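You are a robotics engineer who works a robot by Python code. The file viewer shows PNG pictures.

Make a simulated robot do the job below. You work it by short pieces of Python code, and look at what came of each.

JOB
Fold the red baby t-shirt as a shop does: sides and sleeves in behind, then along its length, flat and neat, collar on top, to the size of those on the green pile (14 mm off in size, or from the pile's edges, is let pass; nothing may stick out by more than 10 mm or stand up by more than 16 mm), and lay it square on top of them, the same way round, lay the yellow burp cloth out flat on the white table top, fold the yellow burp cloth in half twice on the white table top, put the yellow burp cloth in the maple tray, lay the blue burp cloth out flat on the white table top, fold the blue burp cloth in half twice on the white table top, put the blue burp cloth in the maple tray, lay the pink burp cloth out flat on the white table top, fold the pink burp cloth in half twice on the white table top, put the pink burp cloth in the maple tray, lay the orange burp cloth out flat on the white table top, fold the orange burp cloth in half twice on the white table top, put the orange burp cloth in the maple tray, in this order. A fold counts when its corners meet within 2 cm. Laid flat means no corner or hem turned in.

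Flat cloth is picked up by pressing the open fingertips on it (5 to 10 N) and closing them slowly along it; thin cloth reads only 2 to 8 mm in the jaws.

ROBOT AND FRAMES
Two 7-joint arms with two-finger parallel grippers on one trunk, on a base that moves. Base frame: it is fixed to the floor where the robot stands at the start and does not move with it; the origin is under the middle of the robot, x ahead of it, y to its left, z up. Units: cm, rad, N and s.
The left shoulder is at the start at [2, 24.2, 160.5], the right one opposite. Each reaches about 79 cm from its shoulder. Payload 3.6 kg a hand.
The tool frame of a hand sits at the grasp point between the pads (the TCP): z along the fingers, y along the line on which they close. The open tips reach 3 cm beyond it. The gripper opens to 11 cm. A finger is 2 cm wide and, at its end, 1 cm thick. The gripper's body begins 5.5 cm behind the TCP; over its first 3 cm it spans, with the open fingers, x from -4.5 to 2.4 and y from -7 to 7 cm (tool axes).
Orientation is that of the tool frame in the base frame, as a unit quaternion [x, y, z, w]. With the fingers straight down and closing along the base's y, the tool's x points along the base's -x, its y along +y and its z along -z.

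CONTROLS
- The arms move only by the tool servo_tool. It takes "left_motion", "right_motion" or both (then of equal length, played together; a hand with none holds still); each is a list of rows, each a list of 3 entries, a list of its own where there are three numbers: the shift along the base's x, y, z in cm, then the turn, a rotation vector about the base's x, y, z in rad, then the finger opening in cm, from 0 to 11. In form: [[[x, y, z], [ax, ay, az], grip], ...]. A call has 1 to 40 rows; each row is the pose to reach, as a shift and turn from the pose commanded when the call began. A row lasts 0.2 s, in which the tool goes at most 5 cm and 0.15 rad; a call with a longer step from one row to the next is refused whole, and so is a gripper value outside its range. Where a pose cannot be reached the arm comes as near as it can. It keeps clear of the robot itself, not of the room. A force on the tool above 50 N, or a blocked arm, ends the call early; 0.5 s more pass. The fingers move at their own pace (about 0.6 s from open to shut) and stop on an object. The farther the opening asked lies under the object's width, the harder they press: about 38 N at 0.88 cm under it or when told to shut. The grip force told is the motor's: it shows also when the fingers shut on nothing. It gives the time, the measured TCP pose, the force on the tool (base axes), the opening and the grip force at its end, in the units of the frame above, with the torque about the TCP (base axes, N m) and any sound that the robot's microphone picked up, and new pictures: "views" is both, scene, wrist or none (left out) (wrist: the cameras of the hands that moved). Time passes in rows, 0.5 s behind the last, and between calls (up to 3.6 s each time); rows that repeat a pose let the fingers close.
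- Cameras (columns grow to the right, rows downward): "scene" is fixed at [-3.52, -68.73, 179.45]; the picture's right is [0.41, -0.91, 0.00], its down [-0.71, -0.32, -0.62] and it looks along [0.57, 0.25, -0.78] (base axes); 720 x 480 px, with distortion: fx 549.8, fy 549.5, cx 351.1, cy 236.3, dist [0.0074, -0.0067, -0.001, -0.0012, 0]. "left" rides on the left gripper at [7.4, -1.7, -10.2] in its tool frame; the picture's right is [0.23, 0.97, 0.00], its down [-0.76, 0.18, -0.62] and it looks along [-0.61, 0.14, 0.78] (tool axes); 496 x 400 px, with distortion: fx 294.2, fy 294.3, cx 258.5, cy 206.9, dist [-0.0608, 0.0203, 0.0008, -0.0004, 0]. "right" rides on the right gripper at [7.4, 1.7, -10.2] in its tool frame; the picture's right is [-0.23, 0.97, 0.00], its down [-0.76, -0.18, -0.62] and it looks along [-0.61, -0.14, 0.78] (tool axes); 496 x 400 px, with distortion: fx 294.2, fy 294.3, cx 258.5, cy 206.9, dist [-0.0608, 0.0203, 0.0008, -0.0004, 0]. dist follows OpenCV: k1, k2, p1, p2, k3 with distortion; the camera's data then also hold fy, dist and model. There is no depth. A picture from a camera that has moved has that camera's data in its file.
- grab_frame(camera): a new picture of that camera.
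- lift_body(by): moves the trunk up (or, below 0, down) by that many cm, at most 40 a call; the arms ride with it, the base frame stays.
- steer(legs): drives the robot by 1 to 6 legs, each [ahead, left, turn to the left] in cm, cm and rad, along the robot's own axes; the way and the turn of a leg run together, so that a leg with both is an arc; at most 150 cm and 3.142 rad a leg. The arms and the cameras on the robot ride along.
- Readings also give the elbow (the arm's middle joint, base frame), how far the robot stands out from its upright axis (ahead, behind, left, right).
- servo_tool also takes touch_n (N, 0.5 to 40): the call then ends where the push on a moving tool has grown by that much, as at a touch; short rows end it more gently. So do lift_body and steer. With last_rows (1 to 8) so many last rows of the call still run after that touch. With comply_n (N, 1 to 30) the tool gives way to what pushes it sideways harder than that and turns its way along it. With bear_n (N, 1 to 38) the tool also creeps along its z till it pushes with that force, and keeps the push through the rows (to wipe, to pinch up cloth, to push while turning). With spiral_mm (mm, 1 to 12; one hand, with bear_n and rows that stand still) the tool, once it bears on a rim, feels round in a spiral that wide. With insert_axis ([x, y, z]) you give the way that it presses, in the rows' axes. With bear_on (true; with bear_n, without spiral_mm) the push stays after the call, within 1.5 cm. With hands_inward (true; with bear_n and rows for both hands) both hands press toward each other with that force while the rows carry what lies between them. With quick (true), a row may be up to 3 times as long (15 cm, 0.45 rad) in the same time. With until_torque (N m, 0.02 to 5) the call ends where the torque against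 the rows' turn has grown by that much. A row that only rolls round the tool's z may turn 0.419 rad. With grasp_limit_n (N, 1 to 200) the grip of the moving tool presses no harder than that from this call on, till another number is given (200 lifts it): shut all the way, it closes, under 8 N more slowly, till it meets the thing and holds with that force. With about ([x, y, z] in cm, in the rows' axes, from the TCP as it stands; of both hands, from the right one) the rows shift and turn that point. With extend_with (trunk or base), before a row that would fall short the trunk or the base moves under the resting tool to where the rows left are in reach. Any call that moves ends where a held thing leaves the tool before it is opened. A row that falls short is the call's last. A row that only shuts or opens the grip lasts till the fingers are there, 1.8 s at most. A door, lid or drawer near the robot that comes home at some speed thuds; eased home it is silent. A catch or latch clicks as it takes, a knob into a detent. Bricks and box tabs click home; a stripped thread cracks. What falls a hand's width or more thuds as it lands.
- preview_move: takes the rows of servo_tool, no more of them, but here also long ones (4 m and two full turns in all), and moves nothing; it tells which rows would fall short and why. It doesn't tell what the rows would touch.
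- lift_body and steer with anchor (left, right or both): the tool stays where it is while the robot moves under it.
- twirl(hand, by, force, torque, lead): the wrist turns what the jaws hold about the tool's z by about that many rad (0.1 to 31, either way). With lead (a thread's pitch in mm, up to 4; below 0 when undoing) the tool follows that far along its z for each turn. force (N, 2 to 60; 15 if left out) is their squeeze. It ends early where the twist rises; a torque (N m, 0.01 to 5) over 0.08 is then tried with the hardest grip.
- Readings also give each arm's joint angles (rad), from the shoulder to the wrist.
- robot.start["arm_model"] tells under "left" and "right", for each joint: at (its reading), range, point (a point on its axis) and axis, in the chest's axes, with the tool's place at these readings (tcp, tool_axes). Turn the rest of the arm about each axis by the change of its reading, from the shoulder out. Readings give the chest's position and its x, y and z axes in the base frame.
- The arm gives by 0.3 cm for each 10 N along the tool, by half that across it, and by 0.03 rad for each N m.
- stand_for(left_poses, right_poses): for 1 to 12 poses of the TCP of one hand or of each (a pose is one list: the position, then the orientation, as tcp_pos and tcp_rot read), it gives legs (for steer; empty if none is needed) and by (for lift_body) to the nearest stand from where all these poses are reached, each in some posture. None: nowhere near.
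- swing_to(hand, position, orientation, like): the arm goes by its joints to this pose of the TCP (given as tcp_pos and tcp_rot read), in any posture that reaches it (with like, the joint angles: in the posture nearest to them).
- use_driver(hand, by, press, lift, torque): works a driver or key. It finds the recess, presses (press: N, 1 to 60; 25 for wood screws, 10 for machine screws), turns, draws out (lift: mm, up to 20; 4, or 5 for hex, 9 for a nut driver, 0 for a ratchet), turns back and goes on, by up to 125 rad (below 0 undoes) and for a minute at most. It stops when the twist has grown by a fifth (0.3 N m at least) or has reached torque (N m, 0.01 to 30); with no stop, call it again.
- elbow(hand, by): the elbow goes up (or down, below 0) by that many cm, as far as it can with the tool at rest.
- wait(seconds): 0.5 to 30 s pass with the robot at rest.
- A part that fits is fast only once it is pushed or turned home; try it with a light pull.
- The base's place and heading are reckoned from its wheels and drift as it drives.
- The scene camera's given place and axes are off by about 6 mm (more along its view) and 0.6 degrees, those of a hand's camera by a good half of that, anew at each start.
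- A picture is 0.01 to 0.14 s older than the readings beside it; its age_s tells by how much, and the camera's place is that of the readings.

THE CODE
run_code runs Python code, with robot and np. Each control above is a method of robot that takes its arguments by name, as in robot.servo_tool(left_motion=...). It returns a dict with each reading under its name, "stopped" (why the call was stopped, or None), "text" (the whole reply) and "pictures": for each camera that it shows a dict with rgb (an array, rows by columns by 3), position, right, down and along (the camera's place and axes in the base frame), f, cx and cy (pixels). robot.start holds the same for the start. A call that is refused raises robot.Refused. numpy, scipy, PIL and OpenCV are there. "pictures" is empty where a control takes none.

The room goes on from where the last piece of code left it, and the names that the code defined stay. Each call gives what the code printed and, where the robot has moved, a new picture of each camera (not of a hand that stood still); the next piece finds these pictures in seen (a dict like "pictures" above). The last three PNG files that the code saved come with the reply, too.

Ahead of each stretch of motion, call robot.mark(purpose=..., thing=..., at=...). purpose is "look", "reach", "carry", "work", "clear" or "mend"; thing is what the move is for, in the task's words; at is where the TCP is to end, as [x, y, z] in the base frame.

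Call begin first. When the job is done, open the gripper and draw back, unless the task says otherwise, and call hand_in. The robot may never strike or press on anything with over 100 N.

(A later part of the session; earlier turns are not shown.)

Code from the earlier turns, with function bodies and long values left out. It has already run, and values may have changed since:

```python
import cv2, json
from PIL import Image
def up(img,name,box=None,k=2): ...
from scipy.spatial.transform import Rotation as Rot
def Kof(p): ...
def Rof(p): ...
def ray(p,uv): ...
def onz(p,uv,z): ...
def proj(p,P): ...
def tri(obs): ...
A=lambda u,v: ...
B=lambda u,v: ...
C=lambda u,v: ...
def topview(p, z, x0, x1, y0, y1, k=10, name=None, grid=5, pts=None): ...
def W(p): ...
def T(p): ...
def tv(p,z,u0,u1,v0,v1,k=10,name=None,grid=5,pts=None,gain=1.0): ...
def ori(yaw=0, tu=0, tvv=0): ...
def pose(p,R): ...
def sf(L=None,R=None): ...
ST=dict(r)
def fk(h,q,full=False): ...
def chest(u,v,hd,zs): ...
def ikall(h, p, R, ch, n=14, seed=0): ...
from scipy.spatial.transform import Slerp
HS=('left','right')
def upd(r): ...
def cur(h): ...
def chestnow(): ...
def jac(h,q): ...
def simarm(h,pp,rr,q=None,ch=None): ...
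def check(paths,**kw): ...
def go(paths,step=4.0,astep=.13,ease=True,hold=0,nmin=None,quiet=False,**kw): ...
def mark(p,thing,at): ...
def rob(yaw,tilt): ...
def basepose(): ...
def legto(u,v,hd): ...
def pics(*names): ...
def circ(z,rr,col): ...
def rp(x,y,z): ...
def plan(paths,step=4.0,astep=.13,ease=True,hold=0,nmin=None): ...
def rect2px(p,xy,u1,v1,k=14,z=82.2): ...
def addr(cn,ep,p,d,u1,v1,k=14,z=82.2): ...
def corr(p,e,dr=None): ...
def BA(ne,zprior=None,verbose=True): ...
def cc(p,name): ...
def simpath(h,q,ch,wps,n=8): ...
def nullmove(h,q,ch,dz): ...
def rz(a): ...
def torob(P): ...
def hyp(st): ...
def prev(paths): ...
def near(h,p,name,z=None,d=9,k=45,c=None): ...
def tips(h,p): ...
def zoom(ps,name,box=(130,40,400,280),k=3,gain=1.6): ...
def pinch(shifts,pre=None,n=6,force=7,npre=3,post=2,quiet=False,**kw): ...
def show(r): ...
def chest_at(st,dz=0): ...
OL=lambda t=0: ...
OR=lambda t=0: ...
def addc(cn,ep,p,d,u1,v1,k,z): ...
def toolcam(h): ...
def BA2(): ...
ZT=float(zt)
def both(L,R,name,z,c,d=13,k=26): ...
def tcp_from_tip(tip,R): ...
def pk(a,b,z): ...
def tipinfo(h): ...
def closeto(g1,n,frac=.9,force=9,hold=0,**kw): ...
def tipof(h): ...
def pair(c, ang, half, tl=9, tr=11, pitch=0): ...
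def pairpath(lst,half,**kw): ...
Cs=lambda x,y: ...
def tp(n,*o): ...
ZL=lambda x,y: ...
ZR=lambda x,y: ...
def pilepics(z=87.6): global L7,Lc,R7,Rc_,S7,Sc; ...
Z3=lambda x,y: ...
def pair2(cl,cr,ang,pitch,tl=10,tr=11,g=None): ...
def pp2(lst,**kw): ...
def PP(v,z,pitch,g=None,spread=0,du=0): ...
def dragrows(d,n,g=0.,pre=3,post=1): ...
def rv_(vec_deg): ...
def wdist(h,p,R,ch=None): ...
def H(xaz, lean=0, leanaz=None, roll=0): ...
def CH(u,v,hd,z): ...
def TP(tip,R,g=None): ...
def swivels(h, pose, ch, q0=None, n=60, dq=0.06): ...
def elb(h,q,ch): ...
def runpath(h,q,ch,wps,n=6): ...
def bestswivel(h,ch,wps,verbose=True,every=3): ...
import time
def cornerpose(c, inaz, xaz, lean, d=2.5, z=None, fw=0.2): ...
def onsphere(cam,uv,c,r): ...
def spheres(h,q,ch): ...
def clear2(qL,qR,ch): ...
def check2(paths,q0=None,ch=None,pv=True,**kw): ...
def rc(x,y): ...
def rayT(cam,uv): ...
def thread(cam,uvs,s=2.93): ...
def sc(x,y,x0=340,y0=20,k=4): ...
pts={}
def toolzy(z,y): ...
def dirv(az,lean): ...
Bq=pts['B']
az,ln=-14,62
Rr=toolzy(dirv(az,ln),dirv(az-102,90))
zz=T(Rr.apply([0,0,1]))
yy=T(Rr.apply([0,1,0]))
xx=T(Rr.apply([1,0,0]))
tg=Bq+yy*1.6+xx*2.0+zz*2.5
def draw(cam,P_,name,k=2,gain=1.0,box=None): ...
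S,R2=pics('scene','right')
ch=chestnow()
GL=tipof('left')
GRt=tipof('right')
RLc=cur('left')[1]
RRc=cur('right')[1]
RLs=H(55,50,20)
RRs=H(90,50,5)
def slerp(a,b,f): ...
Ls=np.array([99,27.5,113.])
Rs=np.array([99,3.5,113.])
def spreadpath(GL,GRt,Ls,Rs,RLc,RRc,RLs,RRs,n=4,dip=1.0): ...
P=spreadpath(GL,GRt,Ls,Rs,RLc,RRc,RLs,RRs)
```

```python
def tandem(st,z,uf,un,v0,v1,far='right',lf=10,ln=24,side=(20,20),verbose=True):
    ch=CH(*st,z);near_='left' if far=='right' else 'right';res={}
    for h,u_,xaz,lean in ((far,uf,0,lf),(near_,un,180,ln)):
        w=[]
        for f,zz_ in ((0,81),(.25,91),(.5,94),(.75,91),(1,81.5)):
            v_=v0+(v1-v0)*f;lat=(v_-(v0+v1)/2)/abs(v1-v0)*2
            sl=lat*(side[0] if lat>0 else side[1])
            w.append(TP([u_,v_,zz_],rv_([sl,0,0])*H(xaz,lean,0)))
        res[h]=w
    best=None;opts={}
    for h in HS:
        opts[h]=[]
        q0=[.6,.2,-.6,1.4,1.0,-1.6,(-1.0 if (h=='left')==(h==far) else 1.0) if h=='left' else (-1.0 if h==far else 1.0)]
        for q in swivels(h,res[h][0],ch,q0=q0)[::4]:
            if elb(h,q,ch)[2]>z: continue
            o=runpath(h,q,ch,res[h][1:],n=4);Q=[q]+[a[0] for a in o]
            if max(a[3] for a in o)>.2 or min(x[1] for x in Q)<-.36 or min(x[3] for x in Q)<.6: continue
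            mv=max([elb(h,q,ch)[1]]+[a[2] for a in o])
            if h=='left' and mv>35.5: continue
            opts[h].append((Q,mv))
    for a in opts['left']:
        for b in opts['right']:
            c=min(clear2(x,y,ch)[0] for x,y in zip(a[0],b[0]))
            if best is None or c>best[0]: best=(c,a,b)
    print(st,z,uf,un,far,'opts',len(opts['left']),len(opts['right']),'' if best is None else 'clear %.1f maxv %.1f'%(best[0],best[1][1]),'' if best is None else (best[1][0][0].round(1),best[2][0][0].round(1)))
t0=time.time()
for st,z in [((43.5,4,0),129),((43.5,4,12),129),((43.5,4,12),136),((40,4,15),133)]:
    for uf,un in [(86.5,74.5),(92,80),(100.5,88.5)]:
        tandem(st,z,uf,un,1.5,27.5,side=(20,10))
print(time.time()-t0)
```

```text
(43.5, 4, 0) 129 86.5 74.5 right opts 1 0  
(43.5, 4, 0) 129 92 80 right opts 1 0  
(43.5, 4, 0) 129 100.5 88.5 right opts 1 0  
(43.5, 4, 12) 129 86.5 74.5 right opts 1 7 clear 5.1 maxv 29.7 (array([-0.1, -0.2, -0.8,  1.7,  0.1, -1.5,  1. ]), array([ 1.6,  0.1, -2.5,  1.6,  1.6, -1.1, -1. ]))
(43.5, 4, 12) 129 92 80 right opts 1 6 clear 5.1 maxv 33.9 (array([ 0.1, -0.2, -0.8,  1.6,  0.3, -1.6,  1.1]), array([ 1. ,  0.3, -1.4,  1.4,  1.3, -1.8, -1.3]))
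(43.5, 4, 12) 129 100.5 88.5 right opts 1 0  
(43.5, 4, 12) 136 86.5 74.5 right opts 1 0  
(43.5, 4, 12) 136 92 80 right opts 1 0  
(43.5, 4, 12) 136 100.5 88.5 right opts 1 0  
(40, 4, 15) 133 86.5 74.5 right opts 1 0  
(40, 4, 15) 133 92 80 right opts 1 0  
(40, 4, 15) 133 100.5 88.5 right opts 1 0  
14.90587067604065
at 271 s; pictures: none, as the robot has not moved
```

```python
st=(43.5,4,12);hy=hyp(st);chB=chest_at(st)
RLs=H(55,52,25);RRs=H(85,52,5)
aL=hy(*TP([99,26.5,116],RLs));aR=hy(*TP([99,2.3,116],RRs))
tipo=lambda a:a[0]+3*T(a[1].apply([0,0,1]))
P=spreadpath(GL,GRt,tipo(aL),tipo(aR),RLc,RRc,aL[1],aR[1]);print(tipo(aL),tipo(aR))
for dz in (-5,-6,-7):
    q1=nullmove('left',ST['left_joint angles'],ch,dz)
    qe=check2(P,q0={'left':q1},pv=False,step=2.5,astep=.11)
    for h,v_,Ra,Rb in (('left',26.5,H(50,42,30),H(45,30,45)),('right',2.3,H(85,42,5),H(88,30,0))):
        o=runpath(h,qe[h],chB,[TP([101,v_,106],Ra),TP([90,v_,93],Ra),TP([78,v_,82],Rb),TP([73,v_,81],Rb)])
        print('   ',h,[(a[1].round(0).tolist(),float(round(a[2],1)),a[0][[1,3,5,6]].round(2).tolist(),float(round(a[3],1))) for a in o])
```

```text
[102.41  15.12 116.  ] [ 97.65  -8.6  116.  ]
   null left [ 1.01 -0.04 -0.71  1.6   0.38 -2.25 -0.21] [ 74.16  25.23 112.51]
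  left q_end [ 0.99  0.13 -0.74  1.82  0.87 -2.37 -0.85] elb [ 73.7  30.6 111.8] | arm max v 36.6, elbow min z 111.8, q2min -0.03 q4min 1.60 q6 -2.37..-2.25 err 0.0
  right q_end [ 1.26  0.53 -1.13  2.1   1.28 -2.27 -2.43] elb [ 75.1 -33.4 119.7] | arm max v 22.1, elbow min z 107.7, q2min -0.27 q4min 0.97 q6 -2.27..-1.67 err 0.0
  clearance 3.3 (4, 11) row 0
    left [([68.0, 36.0, 111.0], 36.4, [0.15, 1.56, -2.15, -0.98], 0.0), ([58.0, 40.0, 104.0], 40.3, [0.35, 1.85, -2.04, -0.81], 0.0), ([52.0, 41.0, 102.0], 40.8, [0.42, 1.87, -2.1, -0.78], 0.0), ([48.0, 42.0, 101.0], 42.0, [0.48, 1.98, -2.12, -0.7], 0.0)]
    right [([80.0, -27.0, 116.0], -26.6, [0.53, 1.91, -1.98, -2.63], 0.0), ([75.0, -28.0, 109.0], -27.1, [0.54, 2.06, -1.98, -2.38], 0.0), ([70.0, -26.0, 104.0], -26.3, [0.45, 1.98, -2.01, -2.28], 0.0), ([68.0, -26.0, 102.0], -26.0, [0.42, 2.02, -2.1, -2.18], 0.0)]
   null left [ 0.96 -0.1  -0.63  1.6   0.25 -2.19 -0.32] [ 73.29  23.58 111.54]
  left q_end [ 0.92  0.06 -0.65  1.82  0.75 -2.36 -0.98] elb [ 72.8  28.4 110.2] | arm max v 34.4, elbow min z 110.2, q2min -0.09 q4min 1.60 q6 -2.36..-2.19 err 0.0
  right q_end [ 1.26  0.53 -1.13  2.1   1.28 -2.27 -2.43] elb [ 75.1 -33.4 119.7] | arm max v 22.1, elbow min z 107.7, q2min -0.27 q4min 0.97 q6 -2.27..-1.67 err 0.0
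  clearance 2.4 (4, 11) row 0
    left [([67.0, 34.0, 110.0], 34.4, [0.09, 1.56, -2.16, -1.07], 0.0), ([57.0, 39.0, 103.0], 38.6, [0.3, 1.85, -2.03, -0.92], 0.0), ([50.0, 39.0, 100.0], 39.1, [0.37, 1.87, -2.09, -0.89], 0.0), ([46.0, 40.0, 100.0], 40.3, [0.44, 1.98, -2.09, -0.82], 0.0)]
    right [([80.0, -27.0, 116.0], -26.6, [0.53, 1.91, -1.98, -2.63], 0.0), ([75.0, -28.0, 109.0], -27.1, [0.54, 2.06, -1.98, -2.38], 0.0), ([70.0, -26.0, 104.0], -26.3, [0.45, 1.98, -2.01, -2.28], 0.0), ([68.0, -26.0, 102.0], -26.0, [0.42, 2.02, -2.1, -2.18], 0.0)]
   null left [ 0.92 -0.17 -0.55  1.6   0.11 -2.11 -0.45] [ 72.22  21.54 110.68]
  left q_end [ 0.86 -0.04 -0.55  1.82  0.61 -2.32 -1.13] elb [ 71.6  25.7 108.9] | arm max v 33.4, elbow min z 108.9, q2min -0.17 q4min 1.60 q6 -2.32..-2.11 err 0.0
  right q_end [ 1.26  0.53 -1.13  2.1   1.28 -2.27 -2.43] elb [ 75.1 -33.4 119.7] | arm max v 22.1, elbow min z 107.7, q2min -0.27 q4min 0.97 q6 -2.27..-1.67 err 0.0
  clearance 2.0 (4, 11) row 0
    left [([66.0, 32.0, 109.0], 31.9, [0.01, 1.56, -2.15, -1.19], 0.0), ([55.0, 36.0, 101.0], 36.1, [0.23, 1.85, -2.0, -1.06], 0.0), ([48.0, 37.0, 99.0], 36.7, [0.3, 1.87, -2.05, -1.03], 0.0), ([44.0, 38.0, 99.0], 38.0, [0.37, 1.98, -2.05, -0.98], 0.0)]
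    right [([80.0, -27.0, 116.0], -26.6, [0.53, 1.91, -1.98, -2.63], 0.0), ([75.0, -28.0, 109.0], -27.1, [0.54, 2.06, -1.98, -2.38], 0.0), ([70.0, -26.0, 104.0], -26.3, [0.45, 1.98, -2.01, -2.28], 0.0), ([68.0, -26.0, 102.0], -26.0, [0.42, 2.02, -2.1, -2.18], 0.0)]
at 271 s; pictures: none, as the robot has not moved
```

```python
qe=check2(P,step=2.5,astep=.11)
for dz in (-8,-10,-12):
    q1=nullmove('left',qe['left'],ch,dz)
    o=runpath('left',q1,chB,[TP([101,26.5,106],H(50,42,30)),TP([90,26.5,93],H(50,42,30)),TP([78,26.5,82],H(45,30,45)),TP([73,26.5,81],H(45,30,45))])
    print('   ',[(a[1].round(0).tolist(),float(round(a[2],1)),a[0][[1,3,5,6]].round(2).tolist(),float(round(a[3],1))) for a in o])
```

```text
17 rows: every row is in reach
  left q_end [ 1.27  0.34 -1.1   1.82  1.16 -2.27 -0.55] elb [ 76.3  36.4 119.2] | arm max v 42.4, elbow min z 117.4, q2min 0.14 q4min 1.60 q6 -2.38..-2.27 err 0.0
  right q_end [ 1.26  0.53 -1.13  2.1   1.28 -2.27 -2.43] elb [ 75.1 -33.4 119.7] | arm max v 22.1, elbow min z 107.7, q2min -0.27 q4min 0.97 q6 -2.27..-1.67 err 0.0
  clearance 3.6 (13, 24) row 4
   null left [ 0.97  0.12 -0.72  1.82  0.85 -2.37 -0.88] [ 73.54  30.15 111.44]
    [([67.0, 36.0, 111.0], 36.0, [0.14, 1.56, -2.16, -1.0], 0.0), ([58.0, 40.0, 104.0], 40.0, [0.34, 1.85, -2.04, -0.83], 0.0), ([51.0, 41.0, 101.0], 40.5, [0.41, 1.87, -2.1, -0.8], 0.0), ([48.0, 42.0, 101.0], 41.7, [0.48, 1.98, -2.11, -0.73], 0.0)]
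   null left [ 0.89  0.01 -0.6   1.82  0.68 -2.34 -1.05] [ 72.19  27.09 109.52]
    [([67.0, 33.0, 109.0], 33.2, [0.05, 1.56, -2.16, -1.13], 0.0), ([56.0, 37.0, 102.0], 37.4, [0.26, 1.85, -2.02, -0.99], 0.0), ([49.0, 38.0, 100.0], 38.0, [0.34, 1.87, -2.07, -0.96], 0.0), ([45.0, 39.0, 100.0], 39.2, [0.41, 1.98, -2.07, -0.9], 0.0)]
   null left [ 0.78 -0.18 -0.42  1.82  0.38 -2.22 -1.36] [ 69.69  21.51 107.72]
    [([65.0, 28.0, 107.0], 27.7, [-0.13, 1.56, -2.09, -1.4], 0.0), ([53.0, 32.0, 100.0], 31.6, [0.09, 1.85, -1.92, -1.29], 0.0), ([45.0, 32.0, 98.0], 32.1, [0.16, 1.87, -1.97, -1.28], 0.0), ([40.0, 33.0, 98.0], 33.4, [0.23, 1.98, -1.94, -1.23], 0.0)]
at 271 s; pictures: scene
```

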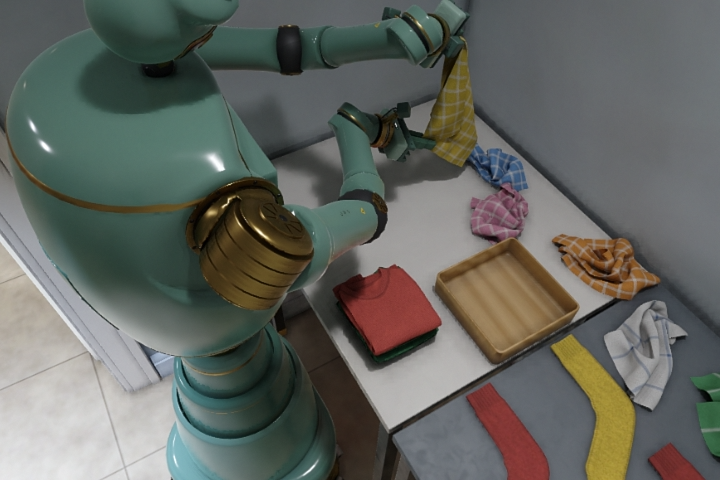

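```python
mark('work','yellow burp cloth',aL[0])
r=upd(robot.elbow(hand='left',by=-8));print(T(r['left_elbow']),r['left_joint angles'],r['stopped'])
GL=tipof('left');GRt=tipof('right')
P=spreadpath(GL,GRt,tipo(aL),tipo(aR),cur('left')[1],cur('right')[1],aL[1],aR[1])
qe=check2(P,step=2.5,astep=.11)
o=runpath('left',qe['left'],chB,[TP([101,26.5,106],H(50,42,30)),TP([90,26.5,93],H(50,42,30)),TP([78,26.5,82],H(45,30,45)),TP([73,26.5,81],H(45,30,45))])
print([float(round(a[2],1)) for a in o])
```

```text
[ 70.52  18.32 109.95] [0.855, -0.29, -0.424, 1.595, -0.105, -1.981, -0.634] None
17 rows: every row is in reach
  left q_end [ 0.79 -0.17 -0.42  1.82  0.39 -2.22 -1.35] elb [ 69.8  21.7 107.8] | arm max v 32.2, elbow min z 107.8, q2min -0.28 q4min 1.60 q6 -2.22..-1.98 err 0.0
  right q_end [ 1.26  0.53 -1.13  2.1   1.27 -2.27 -2.43] elb [ 75.  -33.4 119.7] | arm max v 22.1, elbow min z 107.7, q2min -0.27 q4min 0.97 q6 -2.27..-1.67 err 0.0
  clearance 1.3 (5, 10) row 0
[27.9, 31.8, 32.4, 33.6]
at 273 s; pictures: scene
```

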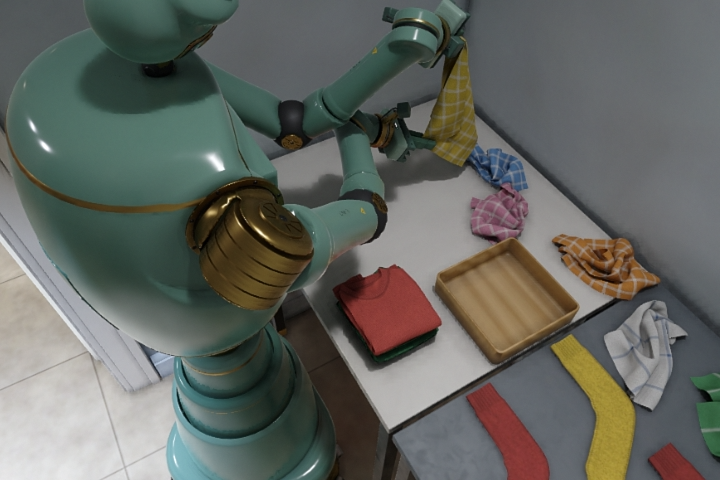

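```python
for h in HS:
    for i,b in enumerate((2.5,3.5,2,0)): P[h][i]=(P[h][i][0]+[0,0,b],)+P[h][i][1:]
check2(P,step=2.5,astep=.11)
go(P,step=2.5,astep=.11)
S,L,R=pics('scene','left','right')
up(S['rgb'],'c.png',(340,20,560,260),4)
```

```text
17 rows: every row is in reach
  left q_end [ 0.78 -0.18 -0.42  1.82  0.38 -2.22 -1.36] elb [ 69.7  21.6 107.8] | arm max v 32.1, elbow min z 107.8, q2min -0.29 q4min 1.60 q6 -2.22..-1.99 err 0.0
  right q_end [ 1.21  0.51 -1.08  2.1   1.26 -2.31 -2.45] elb [ 74.8 -32.8 118.5] | arm max v 22.2, elbow min z 108.0, q2min -0.28 q4min 0.97 q6 -2.31..-1.67 err 0.0
  clearance 0.7 (6, 11) row 3
t=277.6 stopped: None
  left [100.21  14.53 117.65] z [ 0.76  0.19 -0.62] F [ 0.03 -1.22  0.7 ] op 0.19 37.6 elb [ 70.61  23.45 108.18] q [ 0.81 -0.11 -0.48  1.82  0.49 -2.27 -1.24]
  right [ 95.25  -8.31 117.68] z [ 0.78 -0.09 -0.61] F [0.72 0.03 0.1 ] op 0.24 37.9 elb [ 75.03 -33.21 118.98] q [ 1.23  0.52 -1.1   2.1   1.26 -2.29 -2.43]
at 279 s; pictures: scene, right, left, c.png
```

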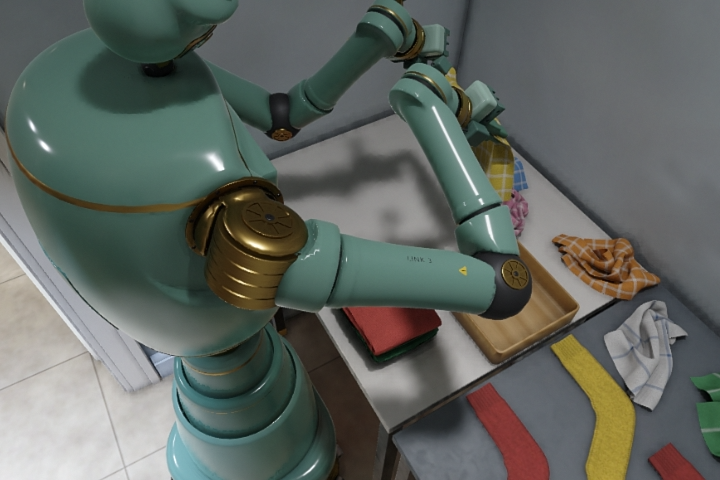

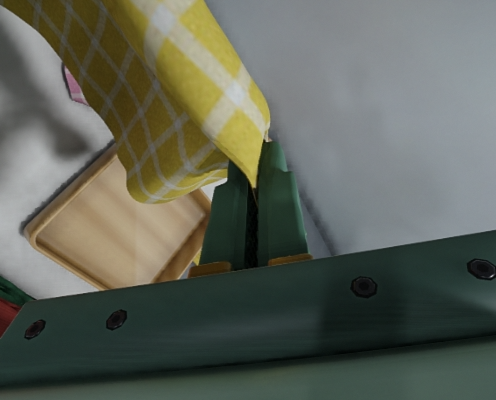

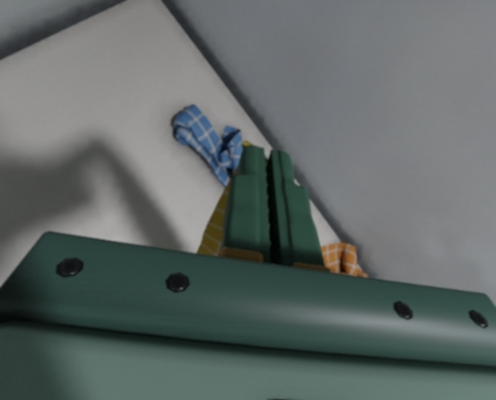

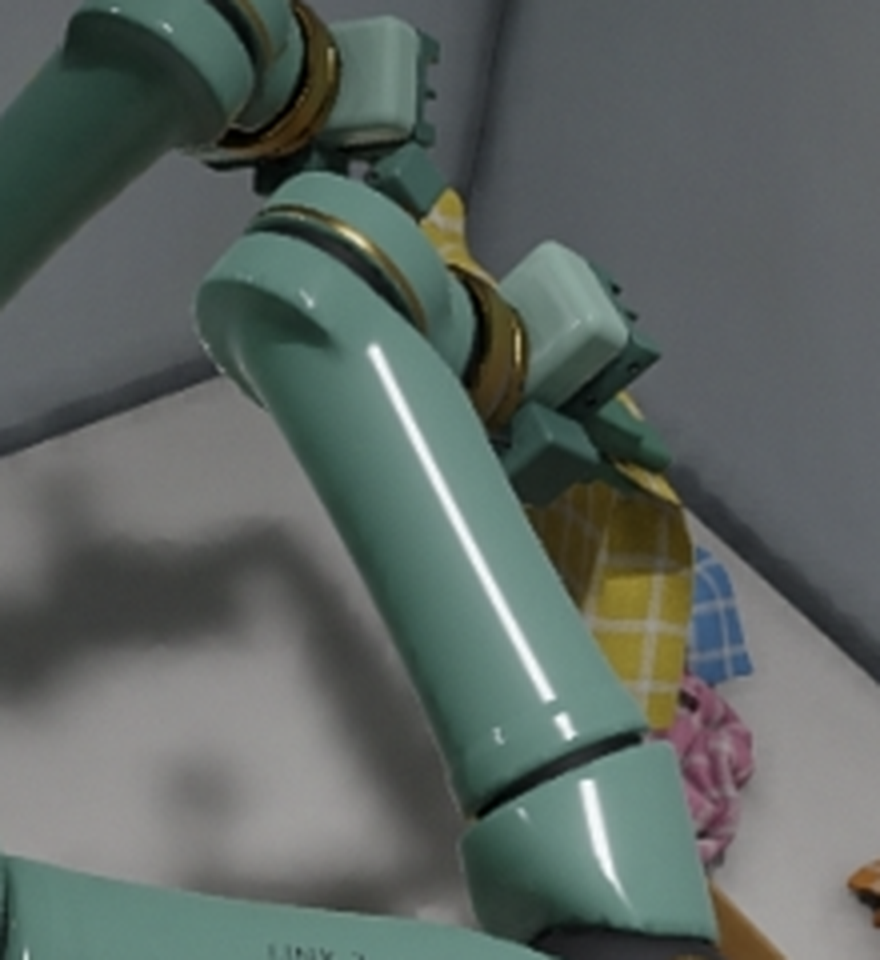

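```python
mark('carry','yellow burp cloth',[96.5,26,118])
r=upd(robot.steer(legs=[legto(43.5,4,12)]));print(r['stopped'],basepose(),tipof('left'),tipof('right'))
pl=cur('left')[0];pr=cur('right')[0]
r=go({'left':[(pl+[0,.6,0],None,0)],'right':[(pr+[0,-1.2,0],None,0)]},step=.3,touch_n=2.0)
print(np.linalg.norm(tipof('left')-tipof('right')))
S,L,R=pics('scene','left','right')
```

```text
None (array([43.43,  3.93]), np.float64(11.755519029861523)) [ 99.    26.28 115.79] [ 98.89   2.09 115.73]
t=281.7 stopped: None
  left [ 96.96  26.07 117.57] z [ 0.72  0.33 -0.62] F [-0.03 -1.14  0.  ] op 0.19 38.0 elb [ 66.29  28.85 108.05] q [ 0.81 -0.09 -0.48  1.82  0.5  -2.26 -1.25]
  right [ 96.4    0.66 117.54] z [ 0.79  0.07 -0.62] F [ 0.3  0.1 -0.8] op 0.24 37.6 elb [ 81.04 -27.49 119.14] q [ 1.22  0.56 -1.09  2.13  1.26 -2.28 -2.44]
26.206387582155195
at 283 s; pictures: scene, right, left
```

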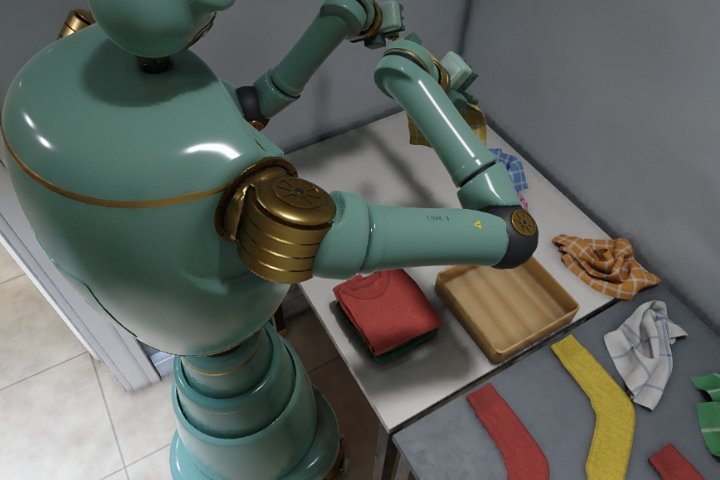

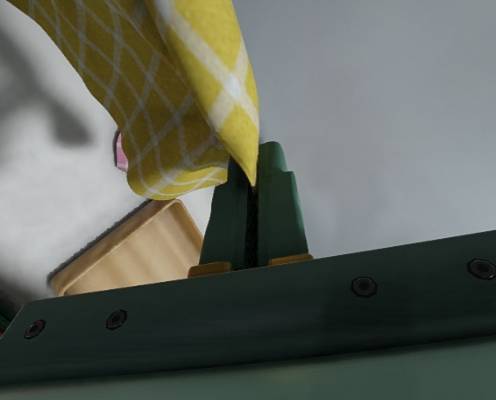

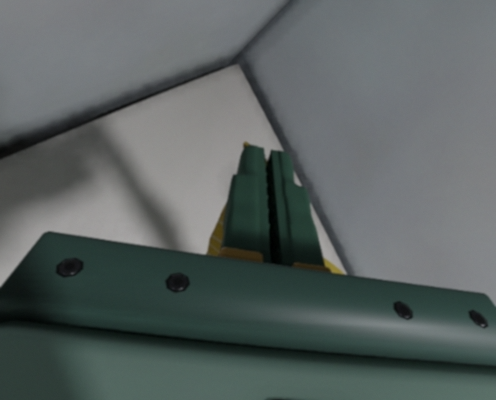

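```python
vL,vR=28.3,2.1
prof=[(101.5,111),(100,106.5),(92.5,100.5),(85,92.5),(79,85.5),(76,82.2),(75,81.3)]
RL0=cur('left')[1];RR0=cur('right')[1];RLe=H(48,30,48);RRe=H(90,25,0)
fs=[.1,.2,.45,.7,.9,1,1]
P={'left':[TP([u_,vL,z_],slerp(RL0,RLe,f),0) for (u_,z_),f in zip(prof,fs)],'right':[TP([u_,vR,z_+.2*f],slerp(RR0,RRe,f),0) for (u_,z_),f in zip(prof,fs)]}
qe=check2(P,step=2.4,astep=.1)
```

```text
21 rows: every row is in reach
  left q_end [ 0.06  0.28 -0.74  1.94  0.35 -2.01 -1.11] elb [43.3 35.6 98.5] | arm max v 41.6, elbow min z 98.4, q2min -0.07 q4min 1.67 q6 -2.22..-2.01 err 0.0
  right q_end [ 0.62  0.45 -1.57  2.02  0.8  -2.03 -2.28] elb [ 70.  -26.4 104.1] | arm max v 12.7, elbow min z 104.1, q2min 0.45 q4min 1.98 q6 -2.23..-2.02 err 0.0
  clearance 4.4 (11, 24) row 19
at 283 s; pictures: scene
```

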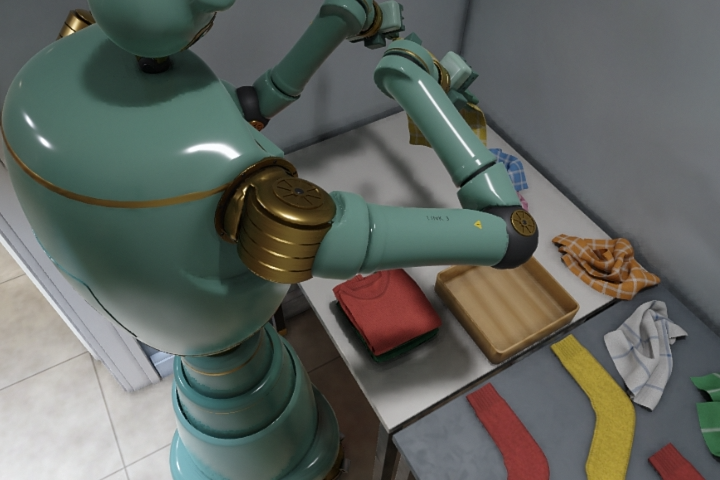

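```python
RLe=H(56,33,56);RRe=rv_([-4,0,0])*H(90,25,0)
P={'left':[TP([u_,vL,z_],slerp(RL0,RLe,f),0) for (u_,z_),f in zip(prof,fs)],'right':[TP([u_,vR,z_+.2*f],slerp(RR0,RRe,f),0) for (u_,z_),f in zip(prof,fs)]}
qe=check2(P,step=2.4,astep=.1)
q1=nullmove('left',ST['left_joint angles'],chestnow(),-.8)
qe=check2(P,q0={'left':q1},pv=False,step=2.4,astep=.1)
```

```text
21 rows: every row is in reach
  left q_end [ 0.06  0.21 -0.73  1.88  0.27 -2.08 -0.98] elb [43.6 33.3 98.1] | arm max v 39.3, elbow min z 98.1, q2min -0.07 q4min 1.66 q6 -2.24..-2.06 err 0.0
  right q_end [ 0.64  0.41 -1.58  1.98  0.88 -2.13 -2.24] elb [ 70.3 -25.  103.9] | arm max v 13.6, elbow min z 103.9, q2min 0.41 q4min 1.97 q6 -2.27..-2.04 err 0.0
  clearance 2.0 (11, 24) row 19
   null left [ 0.76 -0.22 -0.37  1.82  0.31 -2.17 -1.44] [ 65.18  25.4  107.38]
  left q_end [-0.04  0.09 -0.6   1.88  0.09 -1.96 -1.18] elb [41.7 29.5 97.8] | arm max v 35.5, elbow min z 97.7, q2min -0.20 q4min 1.66 q6 -2.14..-1.96 err 0.0
  right q_end [ 0.64  0.41 -1.58  1.98  0.88 -2.13 -2.24] elb [ 70.3 -25.  103.9] | arm max v 13.6, elbow min z 103.9, q2min 0.41 q4min 1.97 q6 -2.27..-2.04 err 0.0
  clearance 2.0 (11, 24) row 19
at 283 s; pictures: scene
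```

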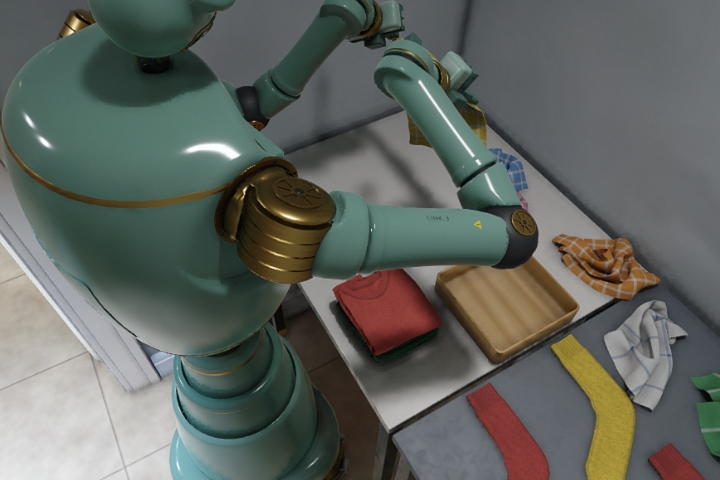

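```python
mark('work','yellow burp cloth',P['left'][-1][0])
go(P,step=2.4,astep=.1)
S,L,R=pics('scene','left','right')
def mosaic(cams,z,u0,u1,v0,v1,k,name,gains=None):
    ims=[tv(c,z,u0,u1,v0,v1,k,None,grid=2 if k>=18 else 5,gain=(gains or [1.3]*len(cams))[i]) for i,c in enumerate(cams)];Image.fromarray(np.hstack(ims)).save(name)
mosaic([cc(L,'left'),cc(S,'scene')],ZT+.15,66,110,-6,38,20,'a.png')
```

```text
t=287.7 stopped: None
  left [74.11 26.61 84.06] z [ 0.3   0.46 -0.84] F [ 0.38 -0.34  0.5 ] op 0.19 38.2 elb [43.49 32.99 98.23] q [ 0.05  0.2  -0.73  1.88  0.26 -2.08 -0.98]
  right [73.62  2.45 84.32] z [ 0.42 -0.06 -0.9 ] F [-0.6  0.3 -0.3] op 0.24 37.4 elb [ 70.32 -24.93 104.16] q [ 0.64  0.4  -1.58  1.98  0.89 -2.14 -2.23]
at 288 s; pictures: scene, right, left, a.png
```

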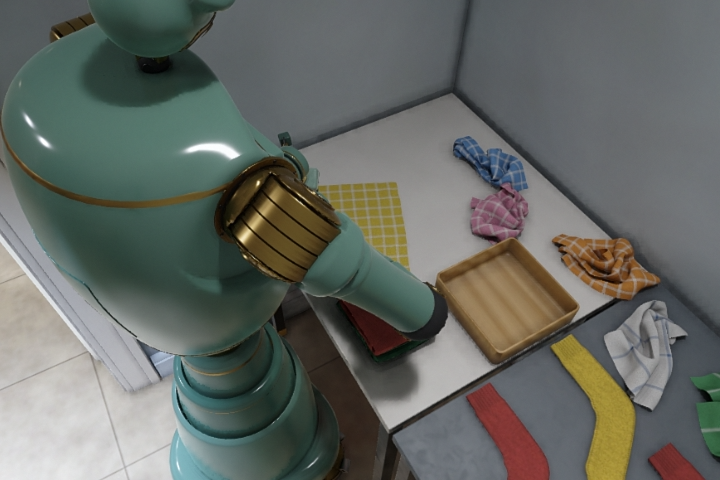

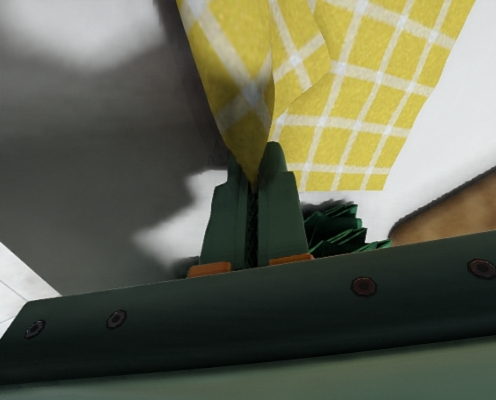

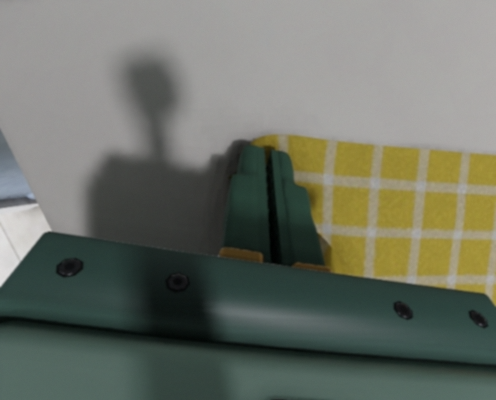

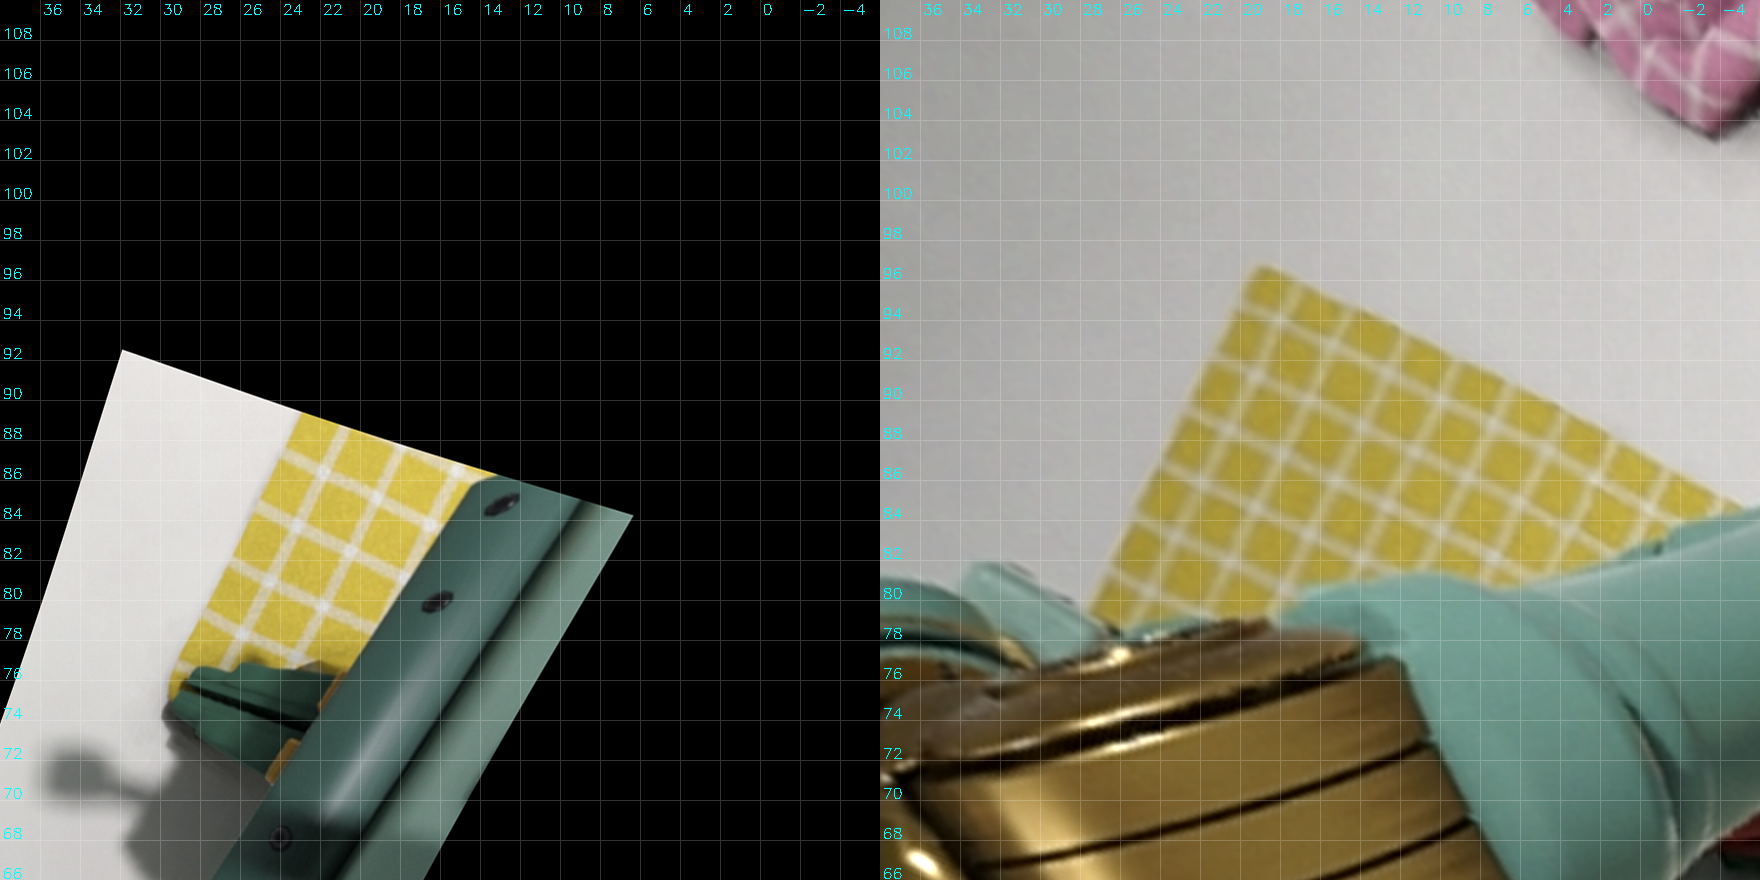

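```python
mosaic([cc(R,'right')],ZT+.15,62,96,-12,24,28,'a.png');up(np.clip(R['rgb']*1.1,0,255).astype(np.uint8),'b.png',(120,0,496,260),4)
up(S['rgb'],'c.png',(280,150,460,300),5);print(T(cc(R,'right')['position']))
```

```text
[70.97 10.26 93.42]
at 288 s; pictures: a.png, b.png, c.png
```

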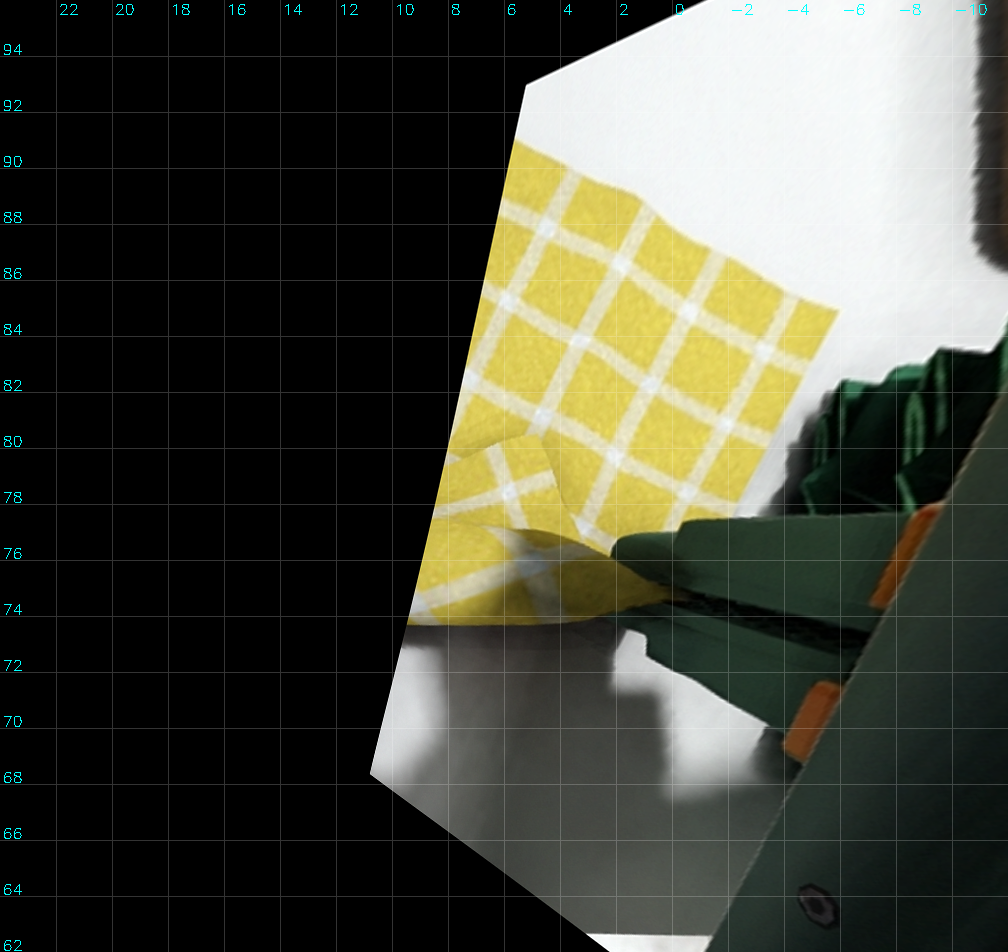

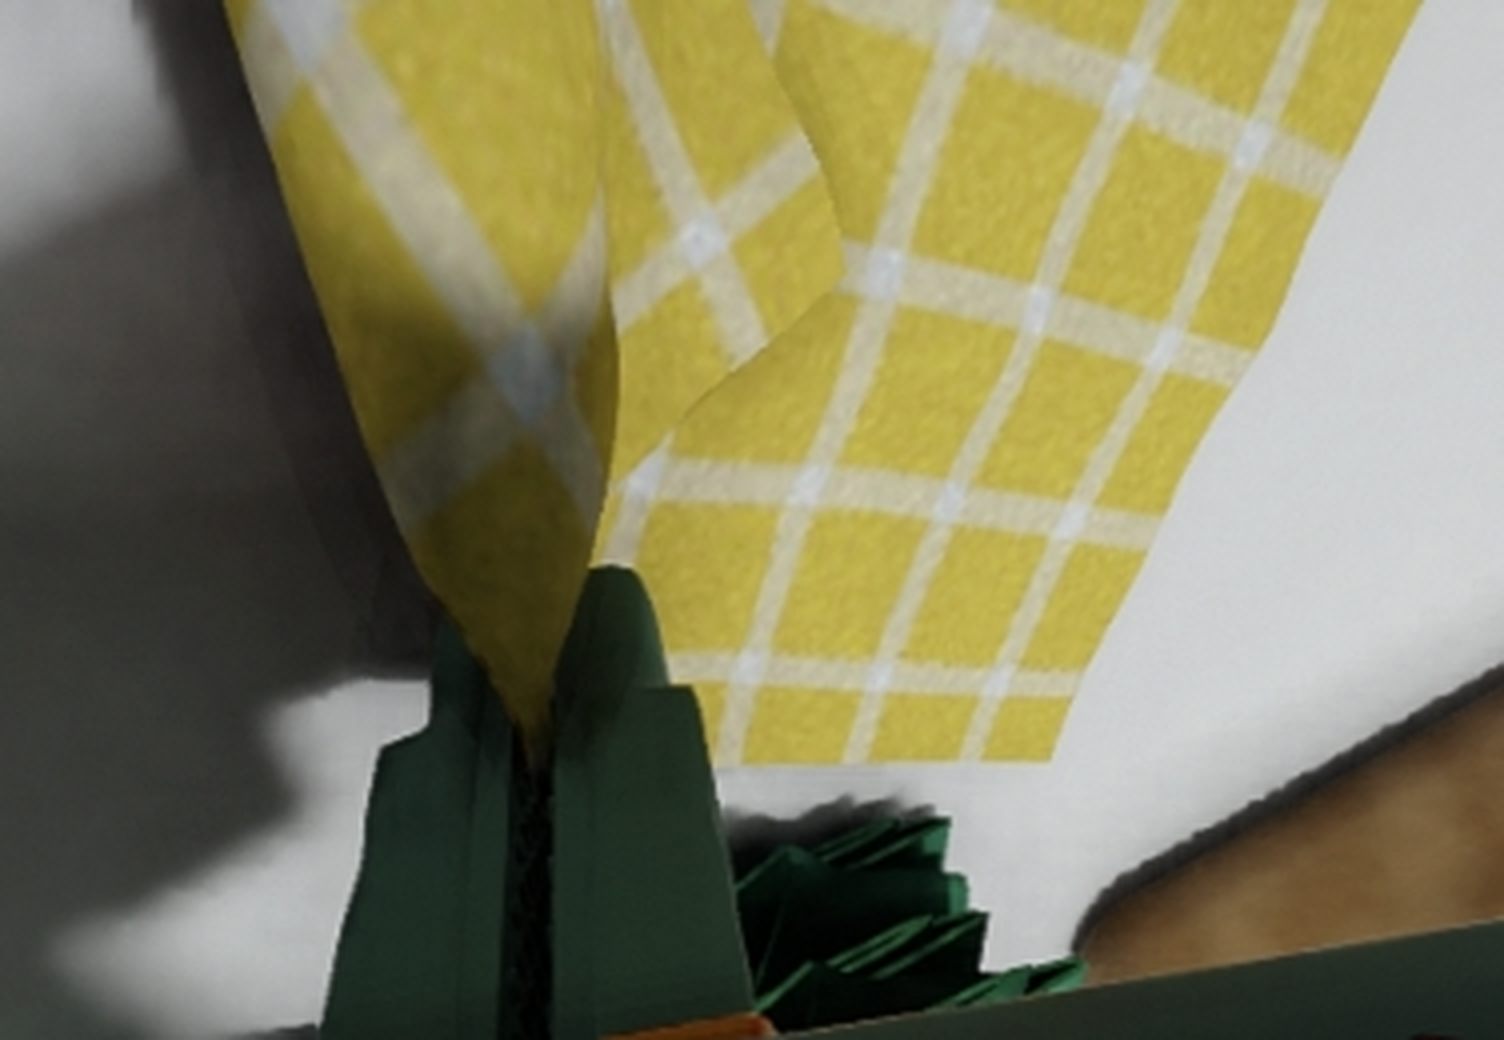

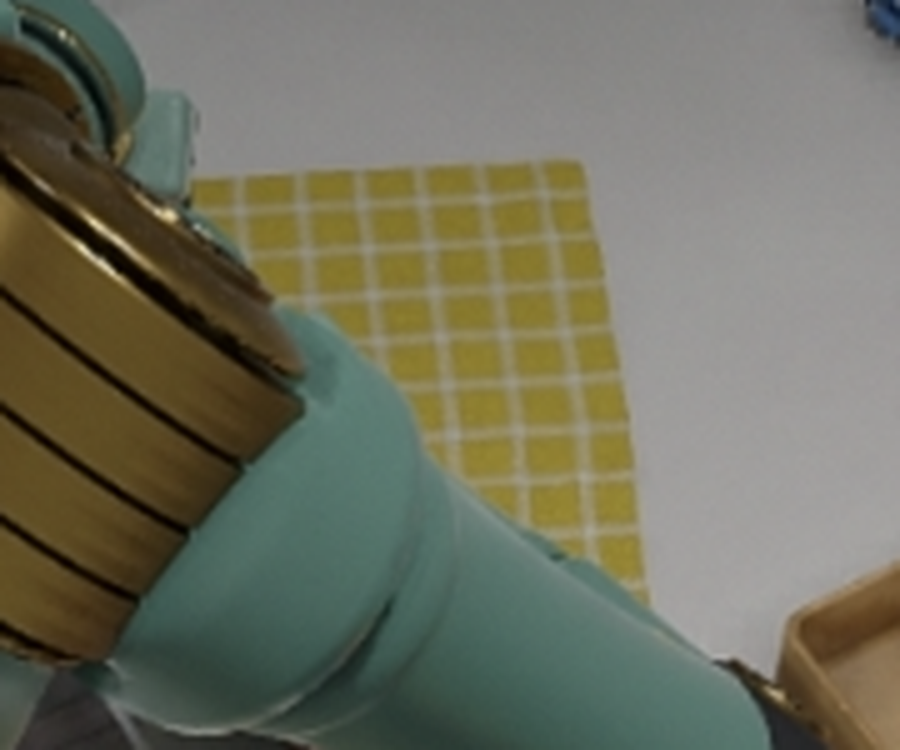

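```python
Dc=np.array([97.0,19.2]);Cc=np.array([85.0,-5.9])
tD,RD=cornerpose(Dc,198,108,-20);tC,RC=cornerpose(Cc,108,18,-12)
tl=tipof('left');tr=tipof('right');RL0=cur('left')[1];RR0=cur('right')[1]
P={'left':[TP(tl+[0,0,.2],RL0,3),TP(tl+[1,0,4],RL0,3),TP([85,26,90],slerp(RL0,RD,.55),3.2),TP(tD+[0,1.5,6.5],RD,3.2)],
   'right':[TP(tr+[0,0,.2],RR0,3),TP(tr+[0,0,4],RR0,3),TP([80,2,91],slerp(RR0,RC,.5),3.2),TP(tC+[1.0,.6,7],RC,3.2)]}
qe=check2(P,step=3,astep=.12)
for h,t_,R_ in (('left',tD,RD),('right',tC,RC)): print(runpath(h,qe[h],chestnow(),[TP(t_,R_)]))
```

```text
16 rows: every row is in reach
  left q_end [ 0.69 -0.34  0.14  1.1   0.65 -2.01 -0.72] elb [ 63.8  22.7 106.7] | arm max v 38.9, elbow min z 97.9, q2min -0.38 q4min 1.10 q6 -2.45..-2.01 err 0.0
  right q_end [ 0.63  0.39 -0.8   1.66  1.81 -2.52 -1.41] elb [ 71.8 -24.8 105.1] | arm max v 13.9, elbow min z 103.0, q2min 0.33 q4min 1.66 q6 -2.83..-2.14 err 0.0
  clearance 1.5 (11, 24) row 2
[(array([ 0.7 , -0.28,  0.05,  0.83,  0.59, -1.67, -0.85]), array([ 64.11,  24.25, 106.57]), np.float64(24.252576017027476), np.float64(5.169580417031365e-10), np.float64(0.8349509728906944))]
[(array([ 0.48,  0.31, -0.71,  1.52,  1.45, -2.3 , -1.73]), array([ 67.98, -23.4 , 102.18]), np.float64(-23.404295835370217), np.float64(4.56309010090968e-11), np.float64(1.524556428159133))]
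at 288 s; pictures: scene
```

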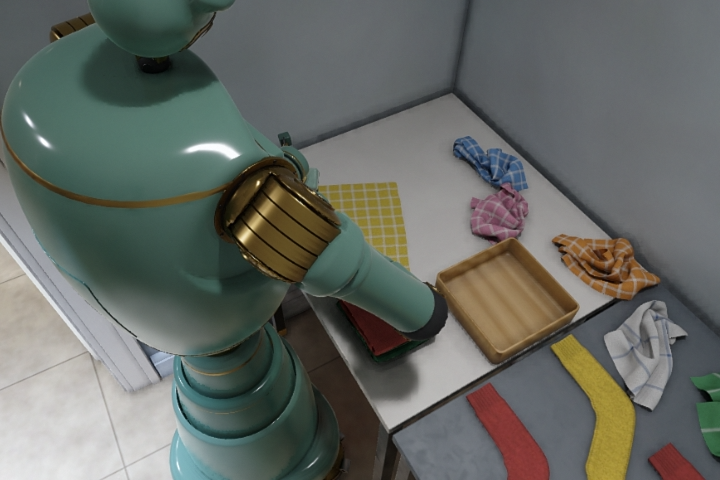

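```python
mark('mend','yellow burp cloth',tcp_from_tip(tr+[0,0,6],RR0))
P={'left':[TP(tl+[0,0,.2],RL0,3),TP(tl+[1,0,4],RL0,3),TP(tl+[3,0,7],RL0,3)],'right':[TP(tr+[0,0,.3],RR0,3),TP(tr+[0,0,4],RR0,3),TP(tr+[1,0,7],RR0,3)]}
go(P,step=2.2,quiet=True)
S,L,R=pics('scene','left','right')
mosaic([cc(L,'left'),cc(R,'right')],ZT+.15,62,98,-10,36,20,'a.png',gains=[1.1,1.0])
```

```text
at 290 s; pictures: scene, right, left, a.png
```

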